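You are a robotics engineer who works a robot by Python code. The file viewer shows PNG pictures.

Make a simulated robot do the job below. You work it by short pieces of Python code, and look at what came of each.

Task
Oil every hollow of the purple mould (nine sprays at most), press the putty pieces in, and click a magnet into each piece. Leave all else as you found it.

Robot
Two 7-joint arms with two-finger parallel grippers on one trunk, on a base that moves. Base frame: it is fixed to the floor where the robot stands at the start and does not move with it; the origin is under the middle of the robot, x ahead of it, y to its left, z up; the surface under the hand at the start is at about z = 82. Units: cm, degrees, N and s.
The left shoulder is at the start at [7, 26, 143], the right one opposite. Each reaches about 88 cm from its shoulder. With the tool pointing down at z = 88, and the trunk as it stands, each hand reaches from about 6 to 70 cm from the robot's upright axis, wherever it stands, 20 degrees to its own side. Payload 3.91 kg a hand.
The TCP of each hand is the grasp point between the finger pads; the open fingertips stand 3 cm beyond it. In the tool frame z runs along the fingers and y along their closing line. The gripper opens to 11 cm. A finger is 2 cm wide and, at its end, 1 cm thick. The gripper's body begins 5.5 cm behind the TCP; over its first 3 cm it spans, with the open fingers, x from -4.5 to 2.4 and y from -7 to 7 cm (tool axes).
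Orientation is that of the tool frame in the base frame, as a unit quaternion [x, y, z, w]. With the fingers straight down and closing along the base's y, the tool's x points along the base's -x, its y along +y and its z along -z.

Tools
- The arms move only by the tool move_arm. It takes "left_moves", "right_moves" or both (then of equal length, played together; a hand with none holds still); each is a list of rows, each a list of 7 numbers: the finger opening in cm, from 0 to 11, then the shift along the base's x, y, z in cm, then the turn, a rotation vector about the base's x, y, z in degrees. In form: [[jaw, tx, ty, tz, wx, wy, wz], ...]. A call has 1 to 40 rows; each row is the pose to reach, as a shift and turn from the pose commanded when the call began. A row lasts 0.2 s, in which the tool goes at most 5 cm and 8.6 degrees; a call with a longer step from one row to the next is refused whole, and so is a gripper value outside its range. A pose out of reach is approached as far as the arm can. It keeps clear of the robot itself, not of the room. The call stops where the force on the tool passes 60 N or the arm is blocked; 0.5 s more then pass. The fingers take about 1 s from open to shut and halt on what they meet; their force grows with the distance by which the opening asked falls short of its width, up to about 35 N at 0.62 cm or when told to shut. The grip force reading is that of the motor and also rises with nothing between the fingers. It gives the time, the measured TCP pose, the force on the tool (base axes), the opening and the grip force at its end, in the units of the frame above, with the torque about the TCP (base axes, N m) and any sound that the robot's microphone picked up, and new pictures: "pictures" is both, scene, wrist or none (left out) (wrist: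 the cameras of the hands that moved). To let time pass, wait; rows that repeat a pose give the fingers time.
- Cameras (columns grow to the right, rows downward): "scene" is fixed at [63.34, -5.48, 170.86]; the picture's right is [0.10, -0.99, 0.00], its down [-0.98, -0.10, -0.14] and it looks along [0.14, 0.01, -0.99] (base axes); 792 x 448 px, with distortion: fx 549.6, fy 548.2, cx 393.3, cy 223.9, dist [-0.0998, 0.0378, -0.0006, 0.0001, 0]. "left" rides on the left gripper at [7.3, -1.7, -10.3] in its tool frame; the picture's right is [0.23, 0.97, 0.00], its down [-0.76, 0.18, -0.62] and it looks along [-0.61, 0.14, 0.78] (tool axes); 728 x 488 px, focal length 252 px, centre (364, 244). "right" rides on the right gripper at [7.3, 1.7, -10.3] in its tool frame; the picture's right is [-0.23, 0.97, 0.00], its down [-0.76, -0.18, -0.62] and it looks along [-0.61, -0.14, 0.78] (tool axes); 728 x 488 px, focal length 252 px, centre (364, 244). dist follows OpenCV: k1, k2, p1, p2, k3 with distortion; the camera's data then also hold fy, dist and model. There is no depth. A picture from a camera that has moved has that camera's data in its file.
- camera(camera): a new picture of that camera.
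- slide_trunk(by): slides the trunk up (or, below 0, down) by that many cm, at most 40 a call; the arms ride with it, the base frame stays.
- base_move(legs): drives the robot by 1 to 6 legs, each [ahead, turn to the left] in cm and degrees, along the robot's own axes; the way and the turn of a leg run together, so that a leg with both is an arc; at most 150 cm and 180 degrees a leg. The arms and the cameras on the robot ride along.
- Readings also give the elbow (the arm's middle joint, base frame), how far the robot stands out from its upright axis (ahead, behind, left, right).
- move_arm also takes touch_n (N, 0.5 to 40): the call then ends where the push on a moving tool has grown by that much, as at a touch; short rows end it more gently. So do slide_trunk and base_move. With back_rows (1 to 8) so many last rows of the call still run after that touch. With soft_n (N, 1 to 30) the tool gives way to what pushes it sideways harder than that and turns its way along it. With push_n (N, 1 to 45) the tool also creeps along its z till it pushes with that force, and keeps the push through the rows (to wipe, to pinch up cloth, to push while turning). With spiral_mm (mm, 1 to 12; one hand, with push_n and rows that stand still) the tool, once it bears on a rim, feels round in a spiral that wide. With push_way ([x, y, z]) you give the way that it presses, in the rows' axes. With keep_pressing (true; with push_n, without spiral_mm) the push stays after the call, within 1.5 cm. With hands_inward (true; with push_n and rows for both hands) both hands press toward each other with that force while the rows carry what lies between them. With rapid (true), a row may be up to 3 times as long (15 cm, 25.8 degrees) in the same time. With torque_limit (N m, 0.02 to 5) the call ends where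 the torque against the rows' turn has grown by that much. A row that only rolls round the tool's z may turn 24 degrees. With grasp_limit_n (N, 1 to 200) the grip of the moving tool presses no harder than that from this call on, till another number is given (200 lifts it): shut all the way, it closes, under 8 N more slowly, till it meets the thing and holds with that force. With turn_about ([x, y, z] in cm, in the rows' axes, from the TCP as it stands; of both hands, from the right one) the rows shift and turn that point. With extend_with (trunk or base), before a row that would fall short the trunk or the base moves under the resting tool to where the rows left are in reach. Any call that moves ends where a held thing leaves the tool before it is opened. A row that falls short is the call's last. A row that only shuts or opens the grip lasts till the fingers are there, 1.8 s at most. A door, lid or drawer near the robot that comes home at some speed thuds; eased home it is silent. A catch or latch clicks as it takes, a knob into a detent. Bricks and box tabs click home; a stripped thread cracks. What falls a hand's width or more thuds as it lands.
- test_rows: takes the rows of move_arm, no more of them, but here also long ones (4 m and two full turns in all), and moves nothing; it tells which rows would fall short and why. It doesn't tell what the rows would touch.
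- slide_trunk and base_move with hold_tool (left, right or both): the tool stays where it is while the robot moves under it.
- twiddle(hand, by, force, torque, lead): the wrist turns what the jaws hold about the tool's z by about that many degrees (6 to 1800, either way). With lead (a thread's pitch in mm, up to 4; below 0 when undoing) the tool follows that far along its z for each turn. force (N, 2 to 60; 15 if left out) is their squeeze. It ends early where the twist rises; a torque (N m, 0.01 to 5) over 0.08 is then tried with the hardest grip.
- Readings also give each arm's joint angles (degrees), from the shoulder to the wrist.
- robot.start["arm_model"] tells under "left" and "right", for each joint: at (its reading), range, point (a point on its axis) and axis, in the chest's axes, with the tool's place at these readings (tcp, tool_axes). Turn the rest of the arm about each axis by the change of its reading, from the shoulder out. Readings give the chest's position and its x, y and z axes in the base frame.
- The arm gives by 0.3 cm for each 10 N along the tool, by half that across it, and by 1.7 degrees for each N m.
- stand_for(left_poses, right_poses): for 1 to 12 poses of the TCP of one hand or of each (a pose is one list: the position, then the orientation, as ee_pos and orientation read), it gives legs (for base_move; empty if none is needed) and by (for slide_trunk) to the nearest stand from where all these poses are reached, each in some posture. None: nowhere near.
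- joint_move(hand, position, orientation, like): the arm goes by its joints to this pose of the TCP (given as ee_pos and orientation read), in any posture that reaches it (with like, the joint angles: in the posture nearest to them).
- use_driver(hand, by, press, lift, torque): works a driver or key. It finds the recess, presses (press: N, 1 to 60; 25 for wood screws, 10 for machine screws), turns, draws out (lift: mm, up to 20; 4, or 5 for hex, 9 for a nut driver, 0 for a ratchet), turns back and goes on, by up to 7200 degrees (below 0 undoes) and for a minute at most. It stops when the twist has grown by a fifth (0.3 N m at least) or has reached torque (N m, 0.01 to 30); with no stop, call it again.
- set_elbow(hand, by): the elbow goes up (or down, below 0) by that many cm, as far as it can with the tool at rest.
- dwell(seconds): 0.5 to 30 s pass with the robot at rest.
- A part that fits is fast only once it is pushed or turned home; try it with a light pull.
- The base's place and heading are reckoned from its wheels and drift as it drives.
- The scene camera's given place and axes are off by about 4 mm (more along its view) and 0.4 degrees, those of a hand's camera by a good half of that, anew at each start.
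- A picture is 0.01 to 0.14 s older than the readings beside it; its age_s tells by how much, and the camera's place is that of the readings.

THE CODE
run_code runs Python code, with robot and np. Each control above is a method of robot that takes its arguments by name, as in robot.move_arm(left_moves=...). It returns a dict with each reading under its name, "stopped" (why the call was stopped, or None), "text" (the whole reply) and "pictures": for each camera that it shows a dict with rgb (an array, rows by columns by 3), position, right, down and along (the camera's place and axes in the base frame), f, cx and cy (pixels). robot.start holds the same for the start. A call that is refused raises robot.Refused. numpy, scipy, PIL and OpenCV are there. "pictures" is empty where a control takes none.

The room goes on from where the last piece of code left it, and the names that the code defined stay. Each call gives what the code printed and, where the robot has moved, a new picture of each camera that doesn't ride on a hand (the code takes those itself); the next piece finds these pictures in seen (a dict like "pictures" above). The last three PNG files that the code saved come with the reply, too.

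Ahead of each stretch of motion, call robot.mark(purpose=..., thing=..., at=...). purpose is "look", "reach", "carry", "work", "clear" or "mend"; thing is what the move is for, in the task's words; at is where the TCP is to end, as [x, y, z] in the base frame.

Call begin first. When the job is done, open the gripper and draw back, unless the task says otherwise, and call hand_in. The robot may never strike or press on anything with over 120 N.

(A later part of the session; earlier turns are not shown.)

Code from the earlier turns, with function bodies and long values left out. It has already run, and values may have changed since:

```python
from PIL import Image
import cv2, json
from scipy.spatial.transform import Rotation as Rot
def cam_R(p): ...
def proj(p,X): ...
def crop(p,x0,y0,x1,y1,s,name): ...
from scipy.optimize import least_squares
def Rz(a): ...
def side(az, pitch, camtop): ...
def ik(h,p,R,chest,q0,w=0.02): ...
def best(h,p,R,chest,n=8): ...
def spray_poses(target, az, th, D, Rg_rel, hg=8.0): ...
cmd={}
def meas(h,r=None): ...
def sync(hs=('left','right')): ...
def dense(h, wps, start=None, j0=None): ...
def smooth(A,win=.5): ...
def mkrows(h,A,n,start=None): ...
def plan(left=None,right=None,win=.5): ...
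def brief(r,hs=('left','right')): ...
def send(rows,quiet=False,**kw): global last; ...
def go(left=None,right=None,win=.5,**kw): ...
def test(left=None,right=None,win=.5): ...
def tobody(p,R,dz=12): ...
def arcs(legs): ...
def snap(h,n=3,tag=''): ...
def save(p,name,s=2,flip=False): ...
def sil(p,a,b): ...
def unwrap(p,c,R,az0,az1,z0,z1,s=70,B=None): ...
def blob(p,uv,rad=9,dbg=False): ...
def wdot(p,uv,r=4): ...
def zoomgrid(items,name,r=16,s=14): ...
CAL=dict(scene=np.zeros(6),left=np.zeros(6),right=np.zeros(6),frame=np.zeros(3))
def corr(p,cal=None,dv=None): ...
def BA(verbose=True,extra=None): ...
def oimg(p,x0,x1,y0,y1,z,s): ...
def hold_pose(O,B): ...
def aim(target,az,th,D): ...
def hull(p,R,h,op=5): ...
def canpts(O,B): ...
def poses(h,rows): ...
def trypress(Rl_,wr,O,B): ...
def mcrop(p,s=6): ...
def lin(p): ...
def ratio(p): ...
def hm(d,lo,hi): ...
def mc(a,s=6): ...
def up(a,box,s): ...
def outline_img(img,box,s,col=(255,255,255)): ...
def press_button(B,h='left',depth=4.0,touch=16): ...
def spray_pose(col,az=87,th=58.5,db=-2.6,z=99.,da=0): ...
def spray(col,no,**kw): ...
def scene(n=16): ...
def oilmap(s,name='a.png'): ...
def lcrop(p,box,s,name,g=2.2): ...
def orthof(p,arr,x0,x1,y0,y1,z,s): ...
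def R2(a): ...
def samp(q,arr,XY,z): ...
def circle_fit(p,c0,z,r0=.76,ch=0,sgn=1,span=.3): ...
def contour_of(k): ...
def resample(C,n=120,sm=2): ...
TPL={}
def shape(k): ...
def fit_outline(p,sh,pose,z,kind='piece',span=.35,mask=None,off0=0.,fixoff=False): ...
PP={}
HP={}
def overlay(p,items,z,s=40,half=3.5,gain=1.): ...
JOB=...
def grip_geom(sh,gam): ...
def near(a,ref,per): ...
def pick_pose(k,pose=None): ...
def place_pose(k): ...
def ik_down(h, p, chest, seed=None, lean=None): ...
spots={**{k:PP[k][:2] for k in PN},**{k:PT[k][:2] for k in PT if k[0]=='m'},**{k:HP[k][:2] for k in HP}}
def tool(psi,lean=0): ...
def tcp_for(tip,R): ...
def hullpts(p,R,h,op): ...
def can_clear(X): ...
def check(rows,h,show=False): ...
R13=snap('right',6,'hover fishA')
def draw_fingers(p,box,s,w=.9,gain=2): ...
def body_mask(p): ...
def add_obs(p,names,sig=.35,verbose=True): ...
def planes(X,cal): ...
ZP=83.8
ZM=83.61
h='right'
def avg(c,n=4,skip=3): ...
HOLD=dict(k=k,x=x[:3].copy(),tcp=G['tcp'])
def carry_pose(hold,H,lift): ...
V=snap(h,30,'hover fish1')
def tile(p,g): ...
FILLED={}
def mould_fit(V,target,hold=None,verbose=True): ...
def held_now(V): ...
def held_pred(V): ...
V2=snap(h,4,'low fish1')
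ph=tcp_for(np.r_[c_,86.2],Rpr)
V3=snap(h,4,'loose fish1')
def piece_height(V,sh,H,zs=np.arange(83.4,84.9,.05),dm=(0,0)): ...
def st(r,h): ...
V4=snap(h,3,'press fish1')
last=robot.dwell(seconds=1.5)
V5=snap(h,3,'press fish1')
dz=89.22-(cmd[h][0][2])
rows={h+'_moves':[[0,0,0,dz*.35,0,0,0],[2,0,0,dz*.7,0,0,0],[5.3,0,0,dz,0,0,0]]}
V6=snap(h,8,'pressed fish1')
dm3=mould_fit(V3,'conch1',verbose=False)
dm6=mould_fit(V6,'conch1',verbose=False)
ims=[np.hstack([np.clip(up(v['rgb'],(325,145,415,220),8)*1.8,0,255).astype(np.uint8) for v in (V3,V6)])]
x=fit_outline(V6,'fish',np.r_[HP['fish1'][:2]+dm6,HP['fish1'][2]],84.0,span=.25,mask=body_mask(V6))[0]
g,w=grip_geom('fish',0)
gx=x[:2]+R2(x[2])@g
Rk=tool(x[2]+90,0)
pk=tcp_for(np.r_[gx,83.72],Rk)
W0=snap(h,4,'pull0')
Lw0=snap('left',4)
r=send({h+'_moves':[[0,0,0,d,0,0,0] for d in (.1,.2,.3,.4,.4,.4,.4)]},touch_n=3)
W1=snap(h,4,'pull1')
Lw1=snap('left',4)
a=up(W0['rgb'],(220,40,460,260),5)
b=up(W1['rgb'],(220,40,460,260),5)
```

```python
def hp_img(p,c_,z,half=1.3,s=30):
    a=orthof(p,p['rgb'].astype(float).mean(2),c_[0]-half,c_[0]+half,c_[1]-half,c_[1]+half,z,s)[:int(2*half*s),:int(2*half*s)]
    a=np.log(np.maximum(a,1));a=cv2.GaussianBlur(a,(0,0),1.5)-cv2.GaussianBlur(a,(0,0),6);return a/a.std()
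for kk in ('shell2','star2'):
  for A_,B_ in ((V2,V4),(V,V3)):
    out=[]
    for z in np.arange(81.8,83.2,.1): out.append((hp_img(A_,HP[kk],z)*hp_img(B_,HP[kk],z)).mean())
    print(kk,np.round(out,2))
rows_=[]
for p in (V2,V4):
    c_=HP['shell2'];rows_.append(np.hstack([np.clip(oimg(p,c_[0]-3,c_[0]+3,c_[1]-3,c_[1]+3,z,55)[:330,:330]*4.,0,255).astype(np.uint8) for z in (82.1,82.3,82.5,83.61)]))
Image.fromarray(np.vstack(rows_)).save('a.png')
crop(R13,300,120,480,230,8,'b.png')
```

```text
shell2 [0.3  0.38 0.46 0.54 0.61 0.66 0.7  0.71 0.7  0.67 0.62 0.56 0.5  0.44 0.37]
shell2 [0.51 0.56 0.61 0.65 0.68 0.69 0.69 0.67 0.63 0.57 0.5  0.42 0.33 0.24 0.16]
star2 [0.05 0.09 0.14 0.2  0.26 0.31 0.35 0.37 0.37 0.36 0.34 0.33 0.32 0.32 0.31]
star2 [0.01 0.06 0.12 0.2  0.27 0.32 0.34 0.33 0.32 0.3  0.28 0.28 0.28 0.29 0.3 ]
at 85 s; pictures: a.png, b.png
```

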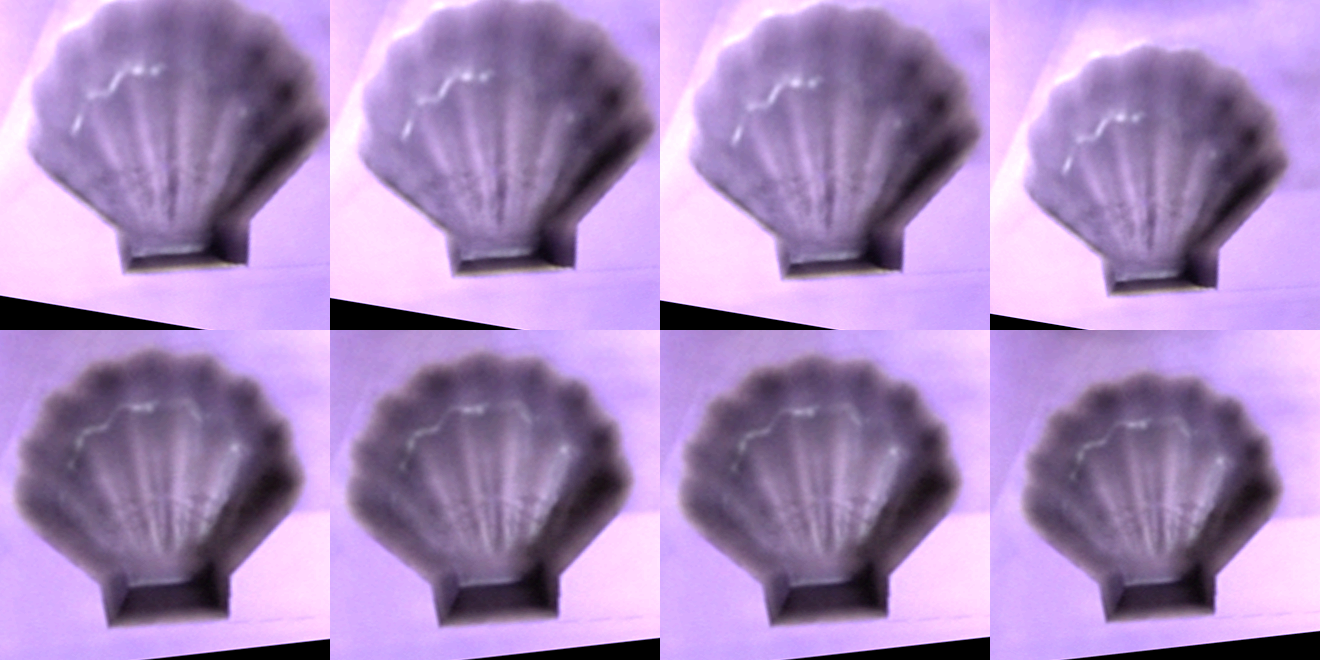

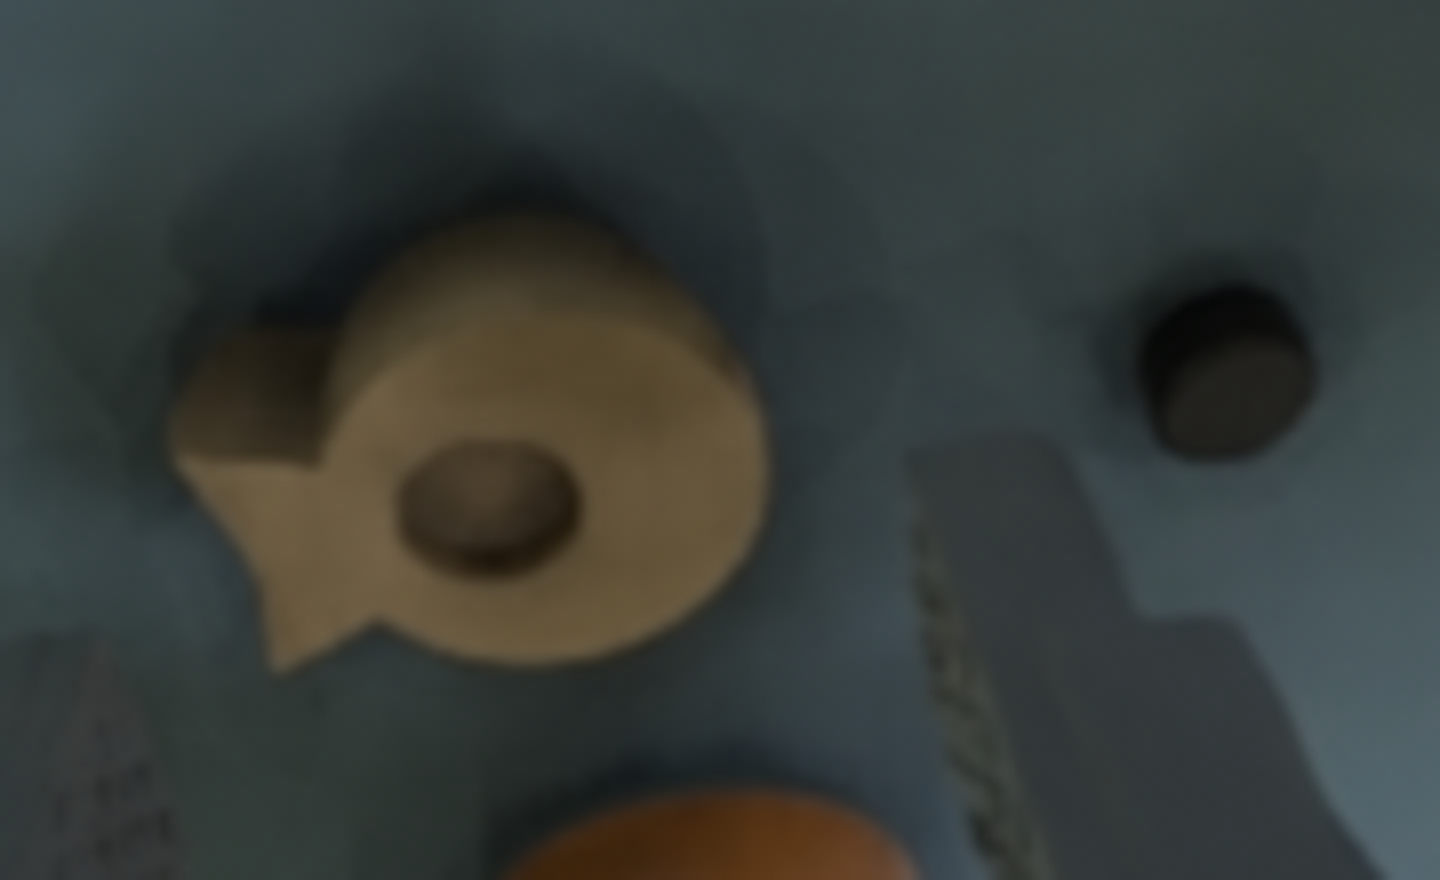

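```python
PIN={}   # pieces in the mould: hollow -> [x,y,angle], top height ZIN
ZIN=84.03
def refine(V,skip=(),hide=None,verbose=False,maxd=16,near_to=None):
    """PnP of one hand picture on the mould's hollows / seated pieces; returns a camera dict in the mould's frame"""
    q=corr(V);m=body_mask(V)
    if hide is not None:
        mm=m.astype(np.uint8);cv2.fillConvexPoly(mm,cv2.convexHull(proj(q,hide).astype(np.int32)),1);m=mm>0
    X=[];U=[];Wt=[];c0=V['tcp'][0][:2]
    for k in HP:
        if k in skip or np.linalg.norm(HP[k][:2]-c0)>maxd: continue
        if k in FILLED and k not in PIN: continue
        x0,z,kind=(PIN[k],ZIN,'piece') if k in FILLED else (HP[k],ZM,'hollow')
        uv=proj(q,np.r_[x0[:2],z])
        if not(5<uv[0]<723 and 5<uv[1]<300) or m[int(uv[1]),int(uv[0])]: continue
        try: x,e,n=fit_outline(V,shape(k),x0,z,kind,span=.45,mask=m,off0=(.05 if shape(k)=='star' else .145) if kind=='hollow' else 0.01)
        except Exception as ex: continue
        ok=e<.03 and n>70
        if verbose: print('  ',k,(x[:3]-x0).round(2),round(x[3],2),round(e,3),n,'' if ok else 'skip')
        if ok: X.append(np.r_[x0[:2],z]);U.append(proj(q,np.r_[x[:2],z]));Wt.append(.3*120/n)
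    if not X: print('   no mould features');return V
    X=np.array(X);U=np.array(U);Wt=np.array(Wt)[:,None]
    s=least_squares(lambda d:np.r_[((proj(corr(V,dv=d),X)-U)/Wt).ravel(),d/[.13,.13,.13,.15,.15,.15]],np.zeros(6),loss='soft_l1',f_scale=2)
    W=dict(V);c_=corr(V,dv=s.x)
    # store as an equivalent raw pose so that corr() gives the refined camera
    R_=Rot.from_rotvec(np.radians(CAL[V['hand']][3:])).as_matrix().T@cam_R(c_);W.update(right=R_[0],down=R_[1],along=R_[2],position=c_['position']-R_.T@CAL[V['hand']][:3])
    W['shift']=c_['position']-q['position'];W['nfeat']=len(X)
    if verbose: print('   pnp',len(X),'shift',W['shift'].round(2),'rot',s.x[3:].round(2),'rms',np.sqrt(((proj(c_,X)-U)**2).mean()).round(2))
    return W
for v in (V3,V6):
    w_=refine(v,verbose=True);print(piece_height(w_,'fish',HP['fish1'],np.array([83.9,84.05,84.2])).round(3))
w0=refine(W0,verbose=True);w1=refine(W1,verbose=True)
x0_=fit_outline(w0,'fish',HP['fish1'],ZIN,span=.25,mask=body_mask(W0));print(x0_[0][:3]-HP['fish1'],x0_)
dzc=corr(w1)['position'][2]-corr(w0)['position'][2];x1_=fit_outline(w1,'fish',HP['fish1'],ZIN+dzc,span=.25,mask=body_mask(W1));print(dzc,x1_[0][:3]-HP['fish1'],x1_)
```

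```text
conch1 [-0.17 -0.07 -0.72] 0.13 0.015 120 
   heart1 [-0.2  -0.05 -0.09] 0.16 0.013 120 
   shell2 [-0.19 -0.05  0.34] 0.16 0.012 120 
   star2 [-0.19 -0.06  0.27] 0.05 0.02 118 
   fish2 [-0.17 -0.03  0.5 ] 0.17 0.01 117 
   pnp 5 shift [0.18 0.07 0.01] rot [-0.02  0.04  0.02] rms 0.2
[[83.9    0.035  0.006  2.22   0.042  0.01  93.   ]
 [84.05  -0.037 -0.001  2.175  0.027  0.009 92.   ]
 [84.2   -0.109 -0.013  1.899  0.01   0.01  92.   ]]
   conch1 [ 0.04 -0.17 -0.51] 0.15 0.018 106 
   heart1 [ 0.02 -0.2  -0.05] 0.18 0.013 120 
   shell2 [-0.02 -0.11  0.32] 0.18 0.011 120 
   star2 [-0.02 -0.17  0.24] 0.06 0.02 118 
   fish2 [ 0.   -0.19  0.7 ] 0.19 0.01 116 
   pnp 5 shift [ 0.04  0.12 -0.1 ] rot [-0.03 -0.   -0.03] rms 0.17
[[ 83.9     0.051   0.038   2.078   0.05    0.009 120.   ]
 [ 84.05   -0.022   0.027   2.13    0.034   0.009 120.   ]
 [ 84.2    -0.092   0.018   2.154   0.018   0.01  120.   ]]
   conch1 [ 0.05 -0.07 -1.31] 0.14 0.019 82 
   heart1 [ 0.01 -0.05  0.13] 0.16 0.016 120 
   shell2 [ 0.03 -0.08  0.56] 0.16 0.011 120 
   star2 [ 0.04 -0.08  0.34] 0.05 0.019 117 
   fish2 [ 0.07 -0.04  3.12] 0.17 0.014 113 
   pnp 5 shift [-0.02  0.11  0.04] rot [-0.05  0.1  -0.05] rms 0.28
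   conch1 [ 0.08 -0.05 -0.97] 0.15 0.019 84 
   heart1 [ 0.04 -0.06  0.06] 0.17 0.015 120 
   shell2 [ 0.03 -0.02  0.14] 0.18 0.012 120 
   star2 [ 0.03 -0.06  0.31] 0.06 0.019 117 
   fish2 [ 0.08 -0.05  4.45] 0.18 0.015 112 
   pnp 5 shift [-0.02  0.04 -0.04] rot [-0.05  0.08 -0.03] rms 0.34
[-0.00129509 -0.03010332  2.12936387] (array([ 86.96502168,   6.6796479 , -84.06281888,   0.03147253]), 0.009896028033514526, 91)
0.4006945880898769 [ 0.05589993 -0.13566988  2.32271752] (array([ 87.02221669,   6.57408134, -83.86946524,   0.03287416]), 0.010701566732524988, 91)
at 85 s; pictures: none, as the robot has not moved
```

```python
robot.mark(purpose='work',thing='putty fish, press it home again',at=list(map(float,np.r_[HP['fish1'][:2],87.0])))
r=send({h+'_moves':[[0,-.05,.12,-.15,0,0,-1.7],[0,-.05,.12,-.28,0,0,-1.7],[0,-.05,.12,-.28,0,0,-1.7]]},quiet=True);st(r,h)
r=send({h+'_moves':[[4.8,0,0,0,0,0,0]]},quiet=True);st(r,h)
W2=snap(h,4);w2=refine(W2);print(fit_outline(w2,'fish',HP['fish1'],ZIN,span=.25,mask=body_mask(W2))[0][:3]-HP['fish1'])
r=send({h+'_moves':[[4.8,0,0,.6,0,0,0],[4.8,0,0,1.1,0,0,0],[0,0,0,1.1,0,0,0]]},grasp_limit_n=200,quiet=True);st(r,h)
gap=r[h+'_ee_pos'][2]-87.0
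for i,d in enumerate((gap+.9,.5,.45)):
    r=send({h+'_moves':[[0,0,0,-d*s,0,0,0] for s in (.25,.5,.75,1,1,1)]},quiet=True);st(r,h)
    if 'heard' in r['text'] or r[h+'_ee_pos'][2]<86.8 or r[h+'_wrist_force'][2]>38: break
```

```text
tip z 83.79 xy [86.95, 6.88] F [-0.2, 0.0, 0.4] open 4.22 t 86.2  []
   tip z 83.77 xy [86.97, 6.89] F [0.9, 0.1, 0.6] open 4.81 t 86.7  ['left_mean force: [0.07, 0.25, -0.04]', 'right_mean force: [0.18, 0.1, -0.21]']
[0.00989058 0.05161138 0.76296195]
   tip z 84.75 xy [86.97, 6.87] F [0.0, -0.6, -0.2] open 0.0 t 88.4  []
   tip z 84.06 xy [87.03, 6.64] F [-1.5, -3.9, 21.3] open 0.0 t 89.7  ['left_mean force: [-0.08, 0.31, 0.07]', 'right_mean force: [-0.64, -4.24, 22.33]']
   tip z 84.06 xy [87.03, 6.64] F [-1.9, -7.1, 31.3] open 0.0 t 91.0  ['left_mean force: [0.23, -0.05, -0.01]', 'right_mean force: [-1.69, -6.27, 31.17]']
   tip z 84.06 xy [87.03, 6.64] F [-2.8, -5.6, 41.7] open 0.0 t 92.3  ['left_mean force: [-0.23, -0.04, 0.08]', 'right_mean force: [-2.52, -6.79, 41.95]']
at 92 s; pictures: scene
```

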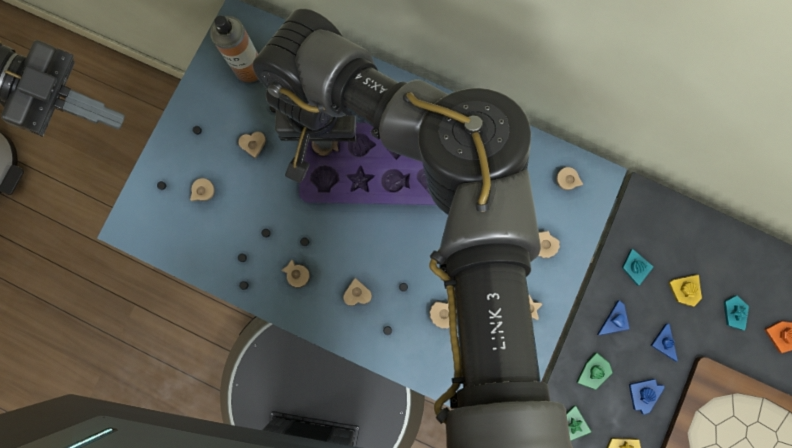

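```python
robot.mark(purpose='clear',thing='putty fish',at=[85.,4.,92.])
p0,R0_=cmd[h]
r=go(right=[dict(p=p0+[0,0,4.5],v=10),dict(p=[84,3,93.],R=tool(20),j=5.4,v=14)],win=.4)
V7=snap(h,6,'after fish1');w7=refine(V7,verbose=True)
x=fit_outline(w7,'fish',HP['fish1'],ZIN,span=.25,mask=body_mask(V7));print(x[0][:3]-HP['fish1'],x)
PIN['fish1']=x[0][:3]
S15=scene(20);oilmap(S15);save(V7,'r.png')
for hd,z in ((-13,131),(-13,134),(-15,134)):
    ch=(np.array([35.55,9.9,z]),Rz(hd))
    print(hd,z,'R',{k:round(ik_down('right',np.r_[spots[k],86.3],ch)[0]) for k in 'starA starB heartB shellA m8 m4 star2 shell2'.split()},'L',{k:round(ik_down('left',np.r_[spots[k],86.3],ch)[0]) for k in 'fishB m5 m6 heart1 fish2'.split()})
```

```text
right pos [84.1, 3.08, 93.29] F [-0.2, 0.2, -0.1] open 5.4 grip 0.1 q [84.2, 4.1, -105.1, 87.7, -74.3, -5.1, 149.9] elb [78.35, -18.99, 126.45]
stopped: None | time: 94.2 | right joints allow a turn about the tool's z of: [20.0, -340.0]
   conch1 [-0.1   0.05  0.56] 0.13 0.017 114 
   heart1 [-0.15  0.07 -0.09] 0.15 0.01 108 
   shell1 [-0.14  0.07 -0.37] 0.15 0.019 120 
   shell2 [-0.13  0.09  0.7 ] 0.16 0.014 120 
   star2 [-0.13  0.08  0.22] 0.05 0.019 120 
   fish2 [-0.12  0.08  1.02] 0.16 0.01 120 
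   heart2 [-0.15  0.06  0.15] 0.17 0.013 120 
   pnp 7 shift [ 0.11 -0.08 -0.03] rot [ 0.05 -0.01  0.07] rms 0.15
[-0.00781386  0.06577093  0.52843993] (array([ 86.9585029 ,   6.77552215, -85.66374283,   0.04093977]), 0.01037547443188124, 73)
-13 131 R {'starA': 22, 'starB': 6, 'heartB': 18, 'shellA': 16, 'm8': 14, 'm4': 9, 'star2': 17, 'shell2': 10} L {'fishB': 20, 'm5': 15, 'm6': 11, 'heart1': 11, 'fish2': 12}
-13 134 R {'starA': 26, 'starB': 11, 'heartB': 19, 'shellA': 21, 'm8': 18, 'm4': 9, 'star2': 16, 'shell2': 9} L {'fishB': 20, 'm5': 20, 'm6': 16, 'heart1': 10, 'fish2': 12}
-15 134 R {'starA': 26, 'starB': 12, 'heartB': 18, 'shellA': 22, 'm8': 19, 'm4': 8, 'star2': 14, 'shell2': 7} L {'fishB': 20, 'm5': 19, 'm6': 15, 'heart1': 13, 'fish2': 14}
at 94 s; pictures: scene, a.png, r.png
```

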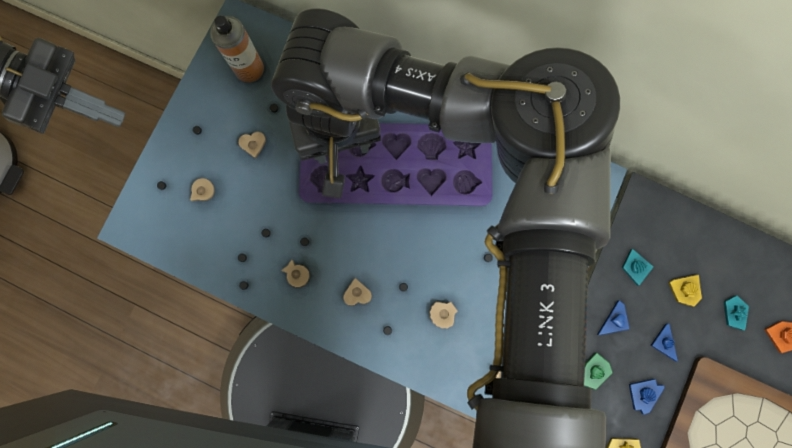

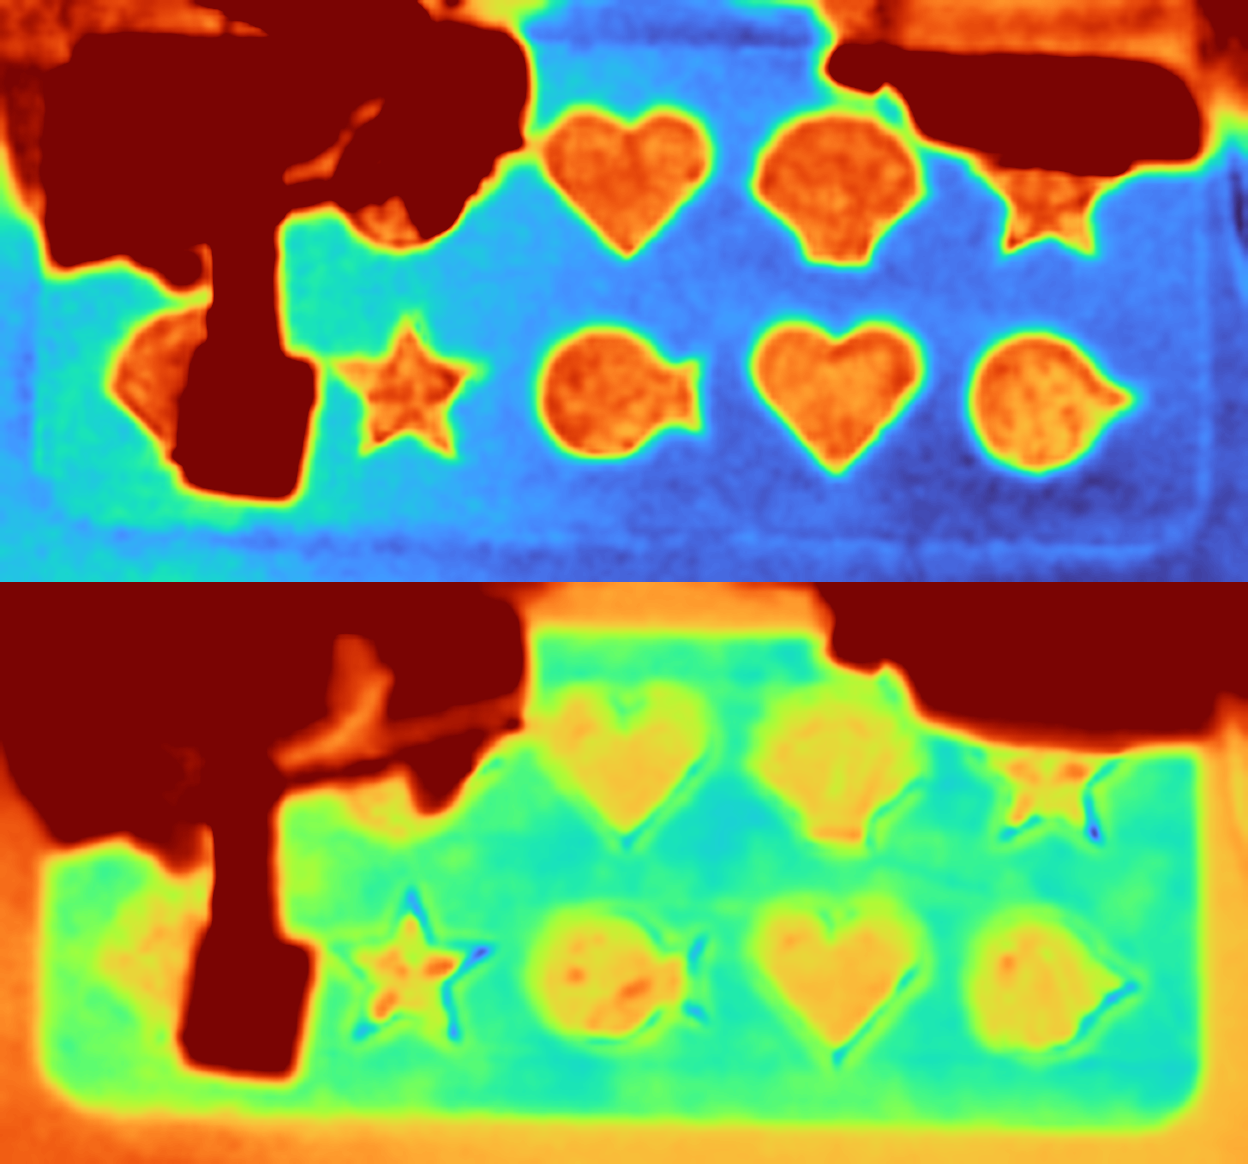

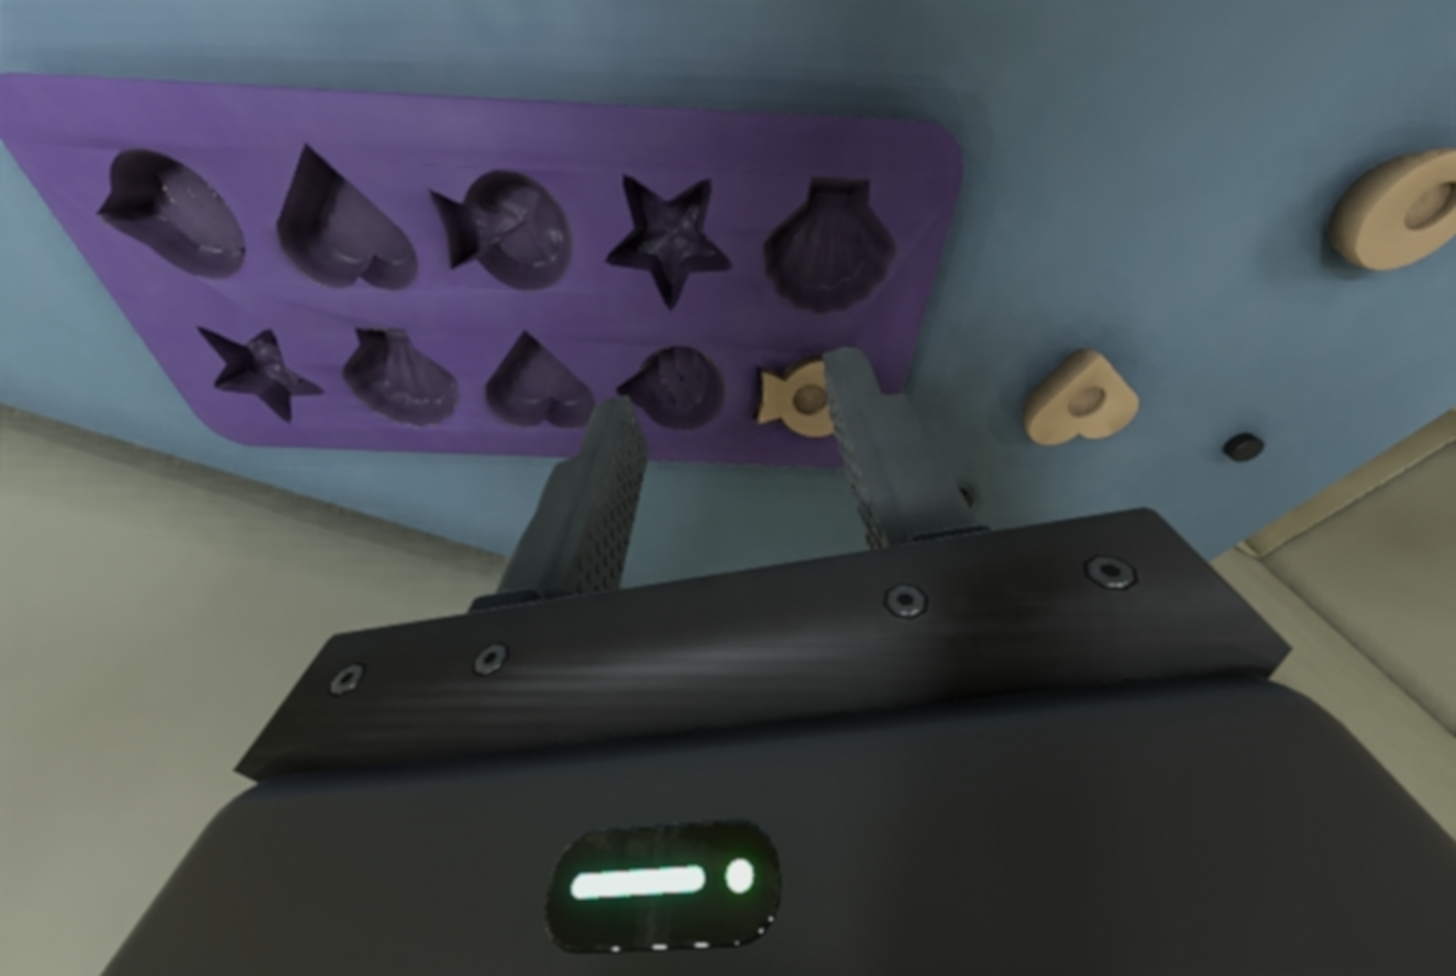

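```python
robot.mark(purpose='reach',thing='putty pieces on the right',at=[61.4,-14.7,86.])
last=robot.base_move(legs=[[0,-9.4]]);brief(last);print(last['robot x, y, heading']);sync()
VR=snap('right',6,'turned');VL=snap('left',6,'turned');save(VR,'r.png');save(VL,'l.png')
```

```text
left pos [87.37, 27.29, 101.16] F [-0.3, 0.2, -1.0] open 0.0 grip 23.8 q [55.0, 58.1, -62.4, 91.2, -65.7, 38.9, 23.9] elb [73.73, 59.66, 119.59]
right pos [82.42, -4.5, 93.22] F [-0.1, -0.2, 0.7] open 5.4 grip 0.1 q [84.1, 4.1, -105.1, 87.5, -74.3, -5.1, 149.8] elb [73.27, -25.24, 126.3]
stopped: None | time: 95.9
[35.61, 10.0, -13.1]
at 96 s; pictures: scene, r.png, l.png
```

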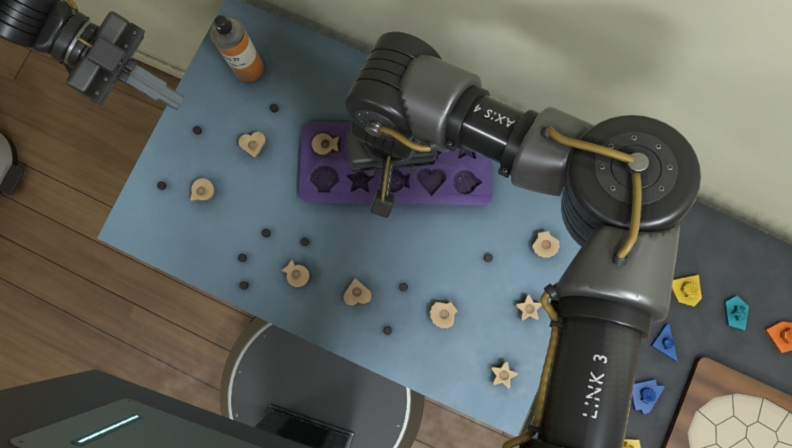

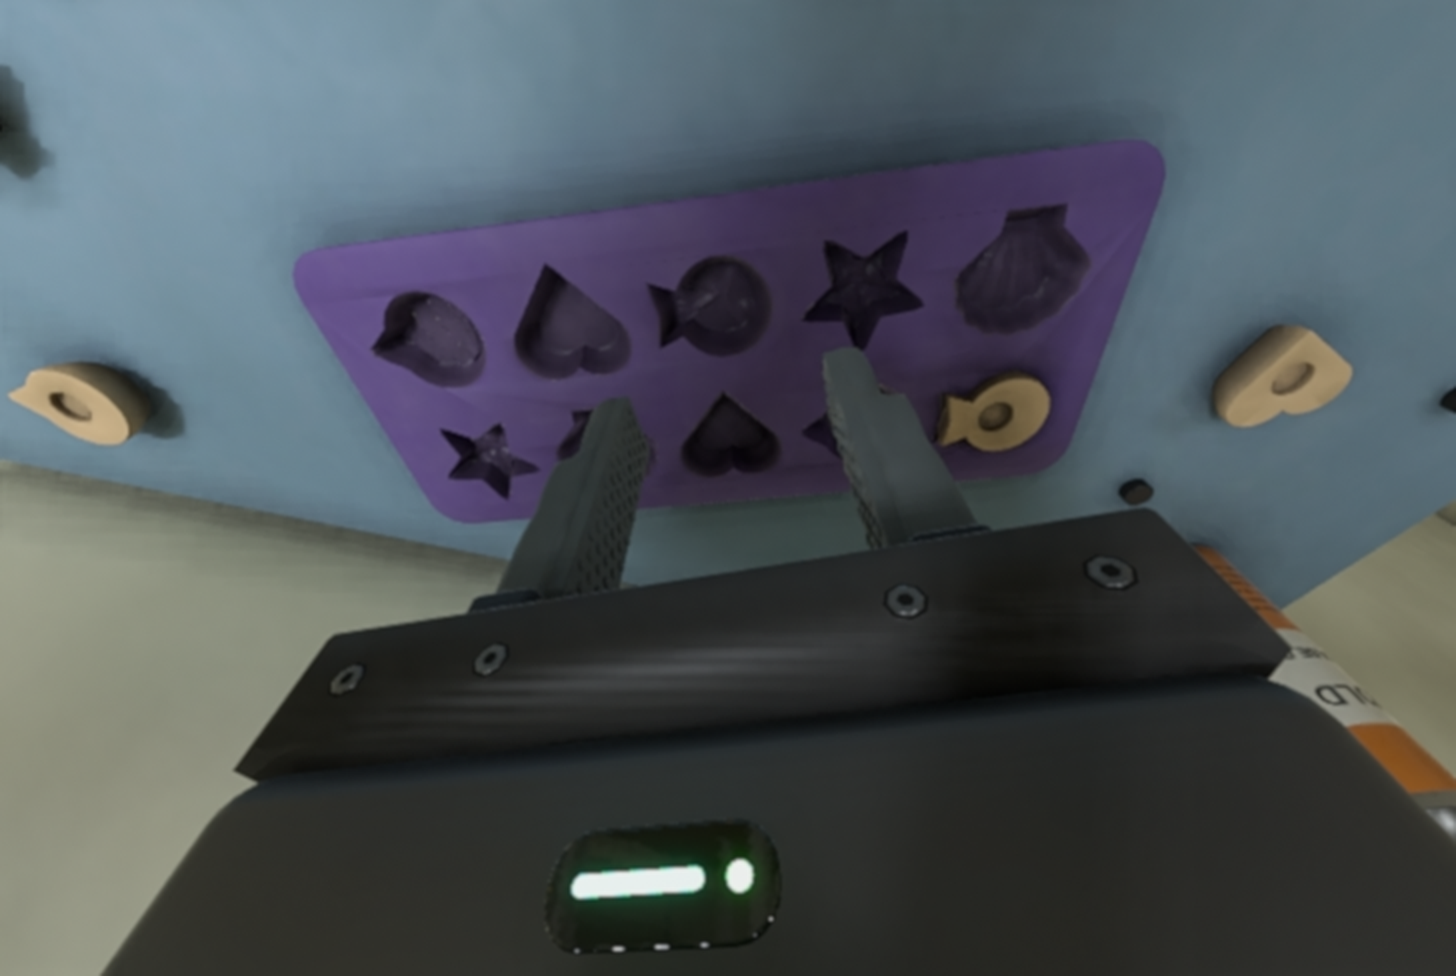

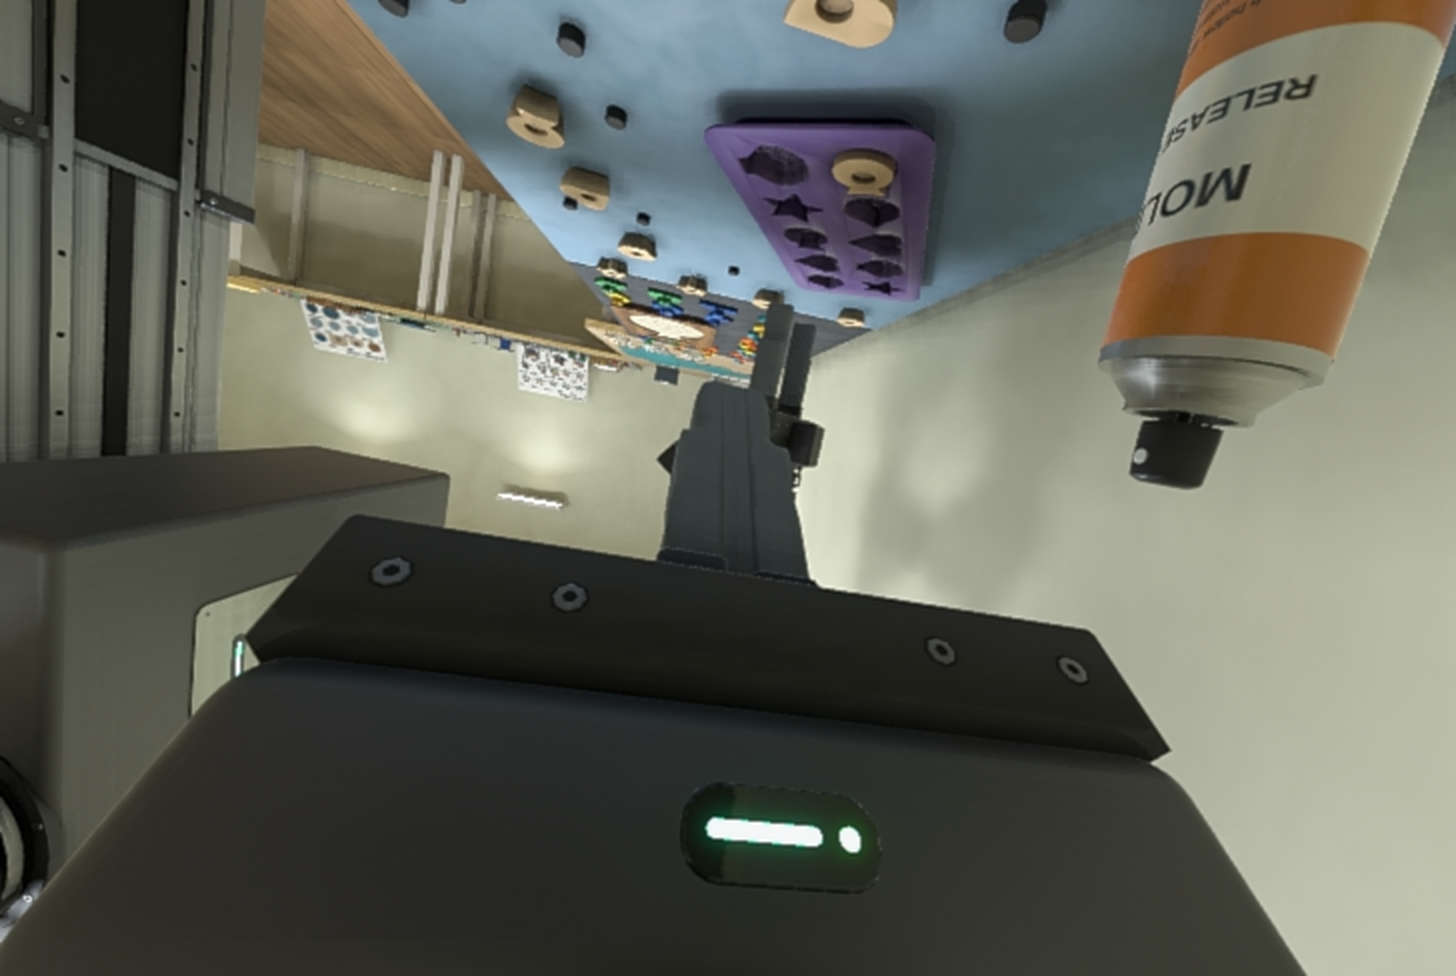

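```python
A_=[];B_=[]
for p,names in ((VR,['conch2','heart2','fish2','star2','shell2','star1','heart1','conchB','heartA']),(VL,['shell2','fishB'])):
    m=body_mask(p)
    for k in names:
        piece=k in PP;x0=(PP if piece else HP)[k]
        x,e,n=fit_outline(p,shape(k),x0,ZP if piece else ZM,'piece' if piece else 'hollow',span=.6,mask=m,off0=0 if piece else .13)
        print(p['hand'],k,(x[:3]-x0).round(2),round(e,3),n)
        if e<.03 and n>80 and p is VR: A_.append(x0[:2]);B_.append(x[:2])
A_=np.array(A_);B_=np.array(B_);o=np.array([36,10.])
s=least_squares(lambda v:np.r_[((A_-o)@R2(v[2]).T+o+v[:2]-B_).ravel()/.04,v/[.3,.3,.5]],[0,0,0]).x;print(s)
```

```text
right conch2 [-0.03 -0.02  0.61] 0.015 120
right heart2 [-0.02  0.    0.09] 0.013 120
right fish2 [0.02 0.04 1.45] 0.01 120
right star2 [ 0.01  0.05 -0.18] 0.02 115
right shell2 [0.   0.08 0.55] 0.011 120
right star1 [ 0.01 -0.03 -0.13] 0.022 118
right heart1 [ 0.04  0.02 -0.33] 0.012 120
right conchB [-0.04 -0.13  1.38] 0.012 120
right heartA [ 0.06  0.14 -0.38] 0.01 120
left shell2 [ 0.    0.07 -0.81] 0.024 120
left fishB [ 0.09  0.03 -0.58] 0.02 120
[ 0.03475559  0.09669179 -0.09696006]
at 96 s; pictures: none, as the robot has not moved
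```

```python
JOB.update(conchB=('right','conch2',90,73,24),shellB=('right','shell1',0,106,168),shellA=('right','shell2',0,221,-127),starB=('right','star2',0,82,12),starA=('right','star1',0,97,-3),heartB=('right','heart2',-48.6,55,171),
  heartA=('left','heart1',-48.6,-121,-13),conchA=('left','conch1',115,-195,138),fishB=('left','fish2',0,-38,-138))
for k in HP: HP[k][2]=dict(fish=-85.6,conch=-83.3,heart=184.4,shell=184.4,star=4.4)[shape(k)]
PSI={'right':10.6,'left':-111.}
def yaw_wps(h,p_to,psi_to,j=None,v=24,p_from=None,R_from=None):
    """straight way with a yaw that may exceed 180 degrees"""
    p_from=cmd[h][0] if p_from is None else p_from;d=psi_to-PSI[h];n=int(abs(d)//120)+1;out=[]
    for i in range(1,n+1):
        w=dict(p=p_from+(np.array(p_to)-p_from)*i/n,R=tool(PSI[h]+d*i/n),v=v,w=41)
        if j is not None: w['j']=j
        out.append(w)
    return out
def run(h,wps,win=.4,other=None,**kw):
    rows=plan(**{h:wps},**(other or {}),win=win)
    for hh in [k_[:-6] for k_ in rows]:
        c_=check(rows,hh);assert c_[:,0].min()>.8 and c_[:,1].max()<97.8,(hh,c_.min(0),c_.max(0))
    t=robot.test_rows(**rows)['text'];assert 'every row' in t,t
    r=send(rows,quiet=True,**kw);assert not r['stopped'] or 'touch_n' in kw,r['stopped']
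    ex=[l for l in r['text'].split('\n') if 'heard' in l or 'short' in l]
    if ex: print(ex)
    return r
def reach_piece(k,other=None):
    h=JOB[k][0];g,psi,w,x=pick_pose(k);sync([h]);p0=cmd[h][0]
    hov=np.r_[g,ZP+1.8+3];zt=max(p0[2],hov[2]+.8);wps=[]
    pf=p0
    if p0[2]<hov[2]: pf=np.r_[p0[:2],zt];wps.append(dict(p=pf,v=12))
    wps+=yaw_wps(h,np.r_[g,hov[2]+.8],psi,j=w+1.4,p_from=pf)+[dict(p=hov,v=8)]
    robot.mark(purpose='reach',thing='putty '+shape(k),at=list(map(float,np.r_[g,ZP-.55+3])))
    r=run(h,wps,other=other);PSI[h]=psi
    V=snap(h,4,'hover '+k);x,e,n=fit_outline(V,shape(k),PP[k],ZP,span=.4,mask=body_mask(V))
    print(k,'seen',(x[:3]-PP[k]).round(2),round(x[3],2),round(e,3),n,'q',r[h+'_joint angles'])
    assert e<.03 and n>70 and np.linalg.norm(x[:2]-PP[k][:2])<.5
    return V,x
def grip_piece(k,V,x):
    global HOLD
    h=JOB[k][0];xm=np.r_[(x[:2]*2+PP[k][:2])/3,(x[2]+PP[k][2])/2]
    g,psi,w,_=pick_pose(k,xm);sync([h])
    r=run(h,[dict(p=np.r_[g,ZP-.6+3],R=tool(psi),j=w+1.0,v=7)],win=.25);PSI[h]=psi
    r=send({h+'_moves':[[0,0,0,0,0,0,0]]},grasp_limit_n=10,quiet=True)
    G=snap(h,4,'grip '+k);x,e,n=fit_outline(G,shape(k),xm,ZP,span=.35,mask=body_mask(G))
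    print('  gripped',r[h+'_opening'],'of',round(w,2),'force',r[h+'_gripper_force'],'moved',(x[:3]-xm).round(2),round(x[3],2),round(e,3),n,'tip z %.2f'%(r[h+'_ee_pos'][2]-3))
    assert abs(r[h+'_opening']-w)<.4 and e<.03
    HOLD=dict(k=k,x=x[:3].copy(),tcp=meas(h),G=G,w=r[h+'_opening'],c=circle_fit(G,x,ZP,span=.2)[0]-x[:2])
def carry_piece(k):
    h,hol=JOB[k][:2];p2,Rq,d=carry_pose(HOLD,HP[hol],2.45);sync([h]);p0=cmd[h][0];pf=p0+[0,0,3.3]
    robot.mark(purpose='carry',thing='putty %s to its hollow'%shape(k),at=list(map(float,p2-[0,0,1.7])))
    r=run(h,[dict(p=pf,v=12)]+yaw_wps(h,np.r_[p2[:2],pf[2]],PSI[h]+d,p_from=pf)+[dict(p=p2,v=6)]);PSI[h]+=d
    V=snap(h,4,'hover '+hol);xw,zt=held_pred(V);T=TPL[shape(k)][0]@R2(xw[2]).T*1.03+xw[:2]
    W=refine(V,hide=np.r_[np.c_[T,np.full(len(T),zt)],np.c_[T,np.full(len(T),zt-1.8)]])
    xw,zt=held_pred(W);slip=circle_fit(W,xw,zt,span=.2)[0]-xw[:2]
    a=np.degrees(np.arctan2(*(cam_R(corr(W)).T@cam_R(corr(HOLD['G'])))[[1,0],0]));slip=slip-R2(a)@HOLD['c']
    err=HP[hol][:2]-xw[:2];da=near(HP[hol][2]-xw[2],0,72 if shape(k)=='star' else 360)
    print('  hover: features',W.get('nfeat'),'shift',np.round(W.get('shift',0),2),'slip',slip.round(2),'err',err.round(2),round(da,1),'open',r[h+'_opening'],'q',r[h+'_joint angles'])
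    assert np.linalg.norm(slip)<.15 and np.linalg.norm(err)<.6 and abs(r[h+'_opening']-HOLD['w'])<.15
    return W,err,da,zt
k='conchB'
V,x=reach_piece(k);save(V,'l.png');grip_piece(k,V,x);W,err,da,zt=carry_piece(k);save(W,'r.png')
```

```text
conchB seen [-0.04  0.01 -0.81] 0.04 0.014 120 q [87.9, 28.7, -125.8, 74.9, -53.7, 7.4, 53.3]
  gripped 3.68 of 3.74 force 10.1 moved [ 0.07  0.06 -0.88] 0.07 0.019 86 tip z 83.37
  hover: features 2 shift [-0.06 -0.08 -0.1 ] slip [0.01 0.  ] err [0.24 0.11] 0.2 open 3.68 q [88.5, 14.7, -124.3, 89.5, -55.1, -1.0, 54.4]
at 103 s; pictures: scene, l.png, r.png
```

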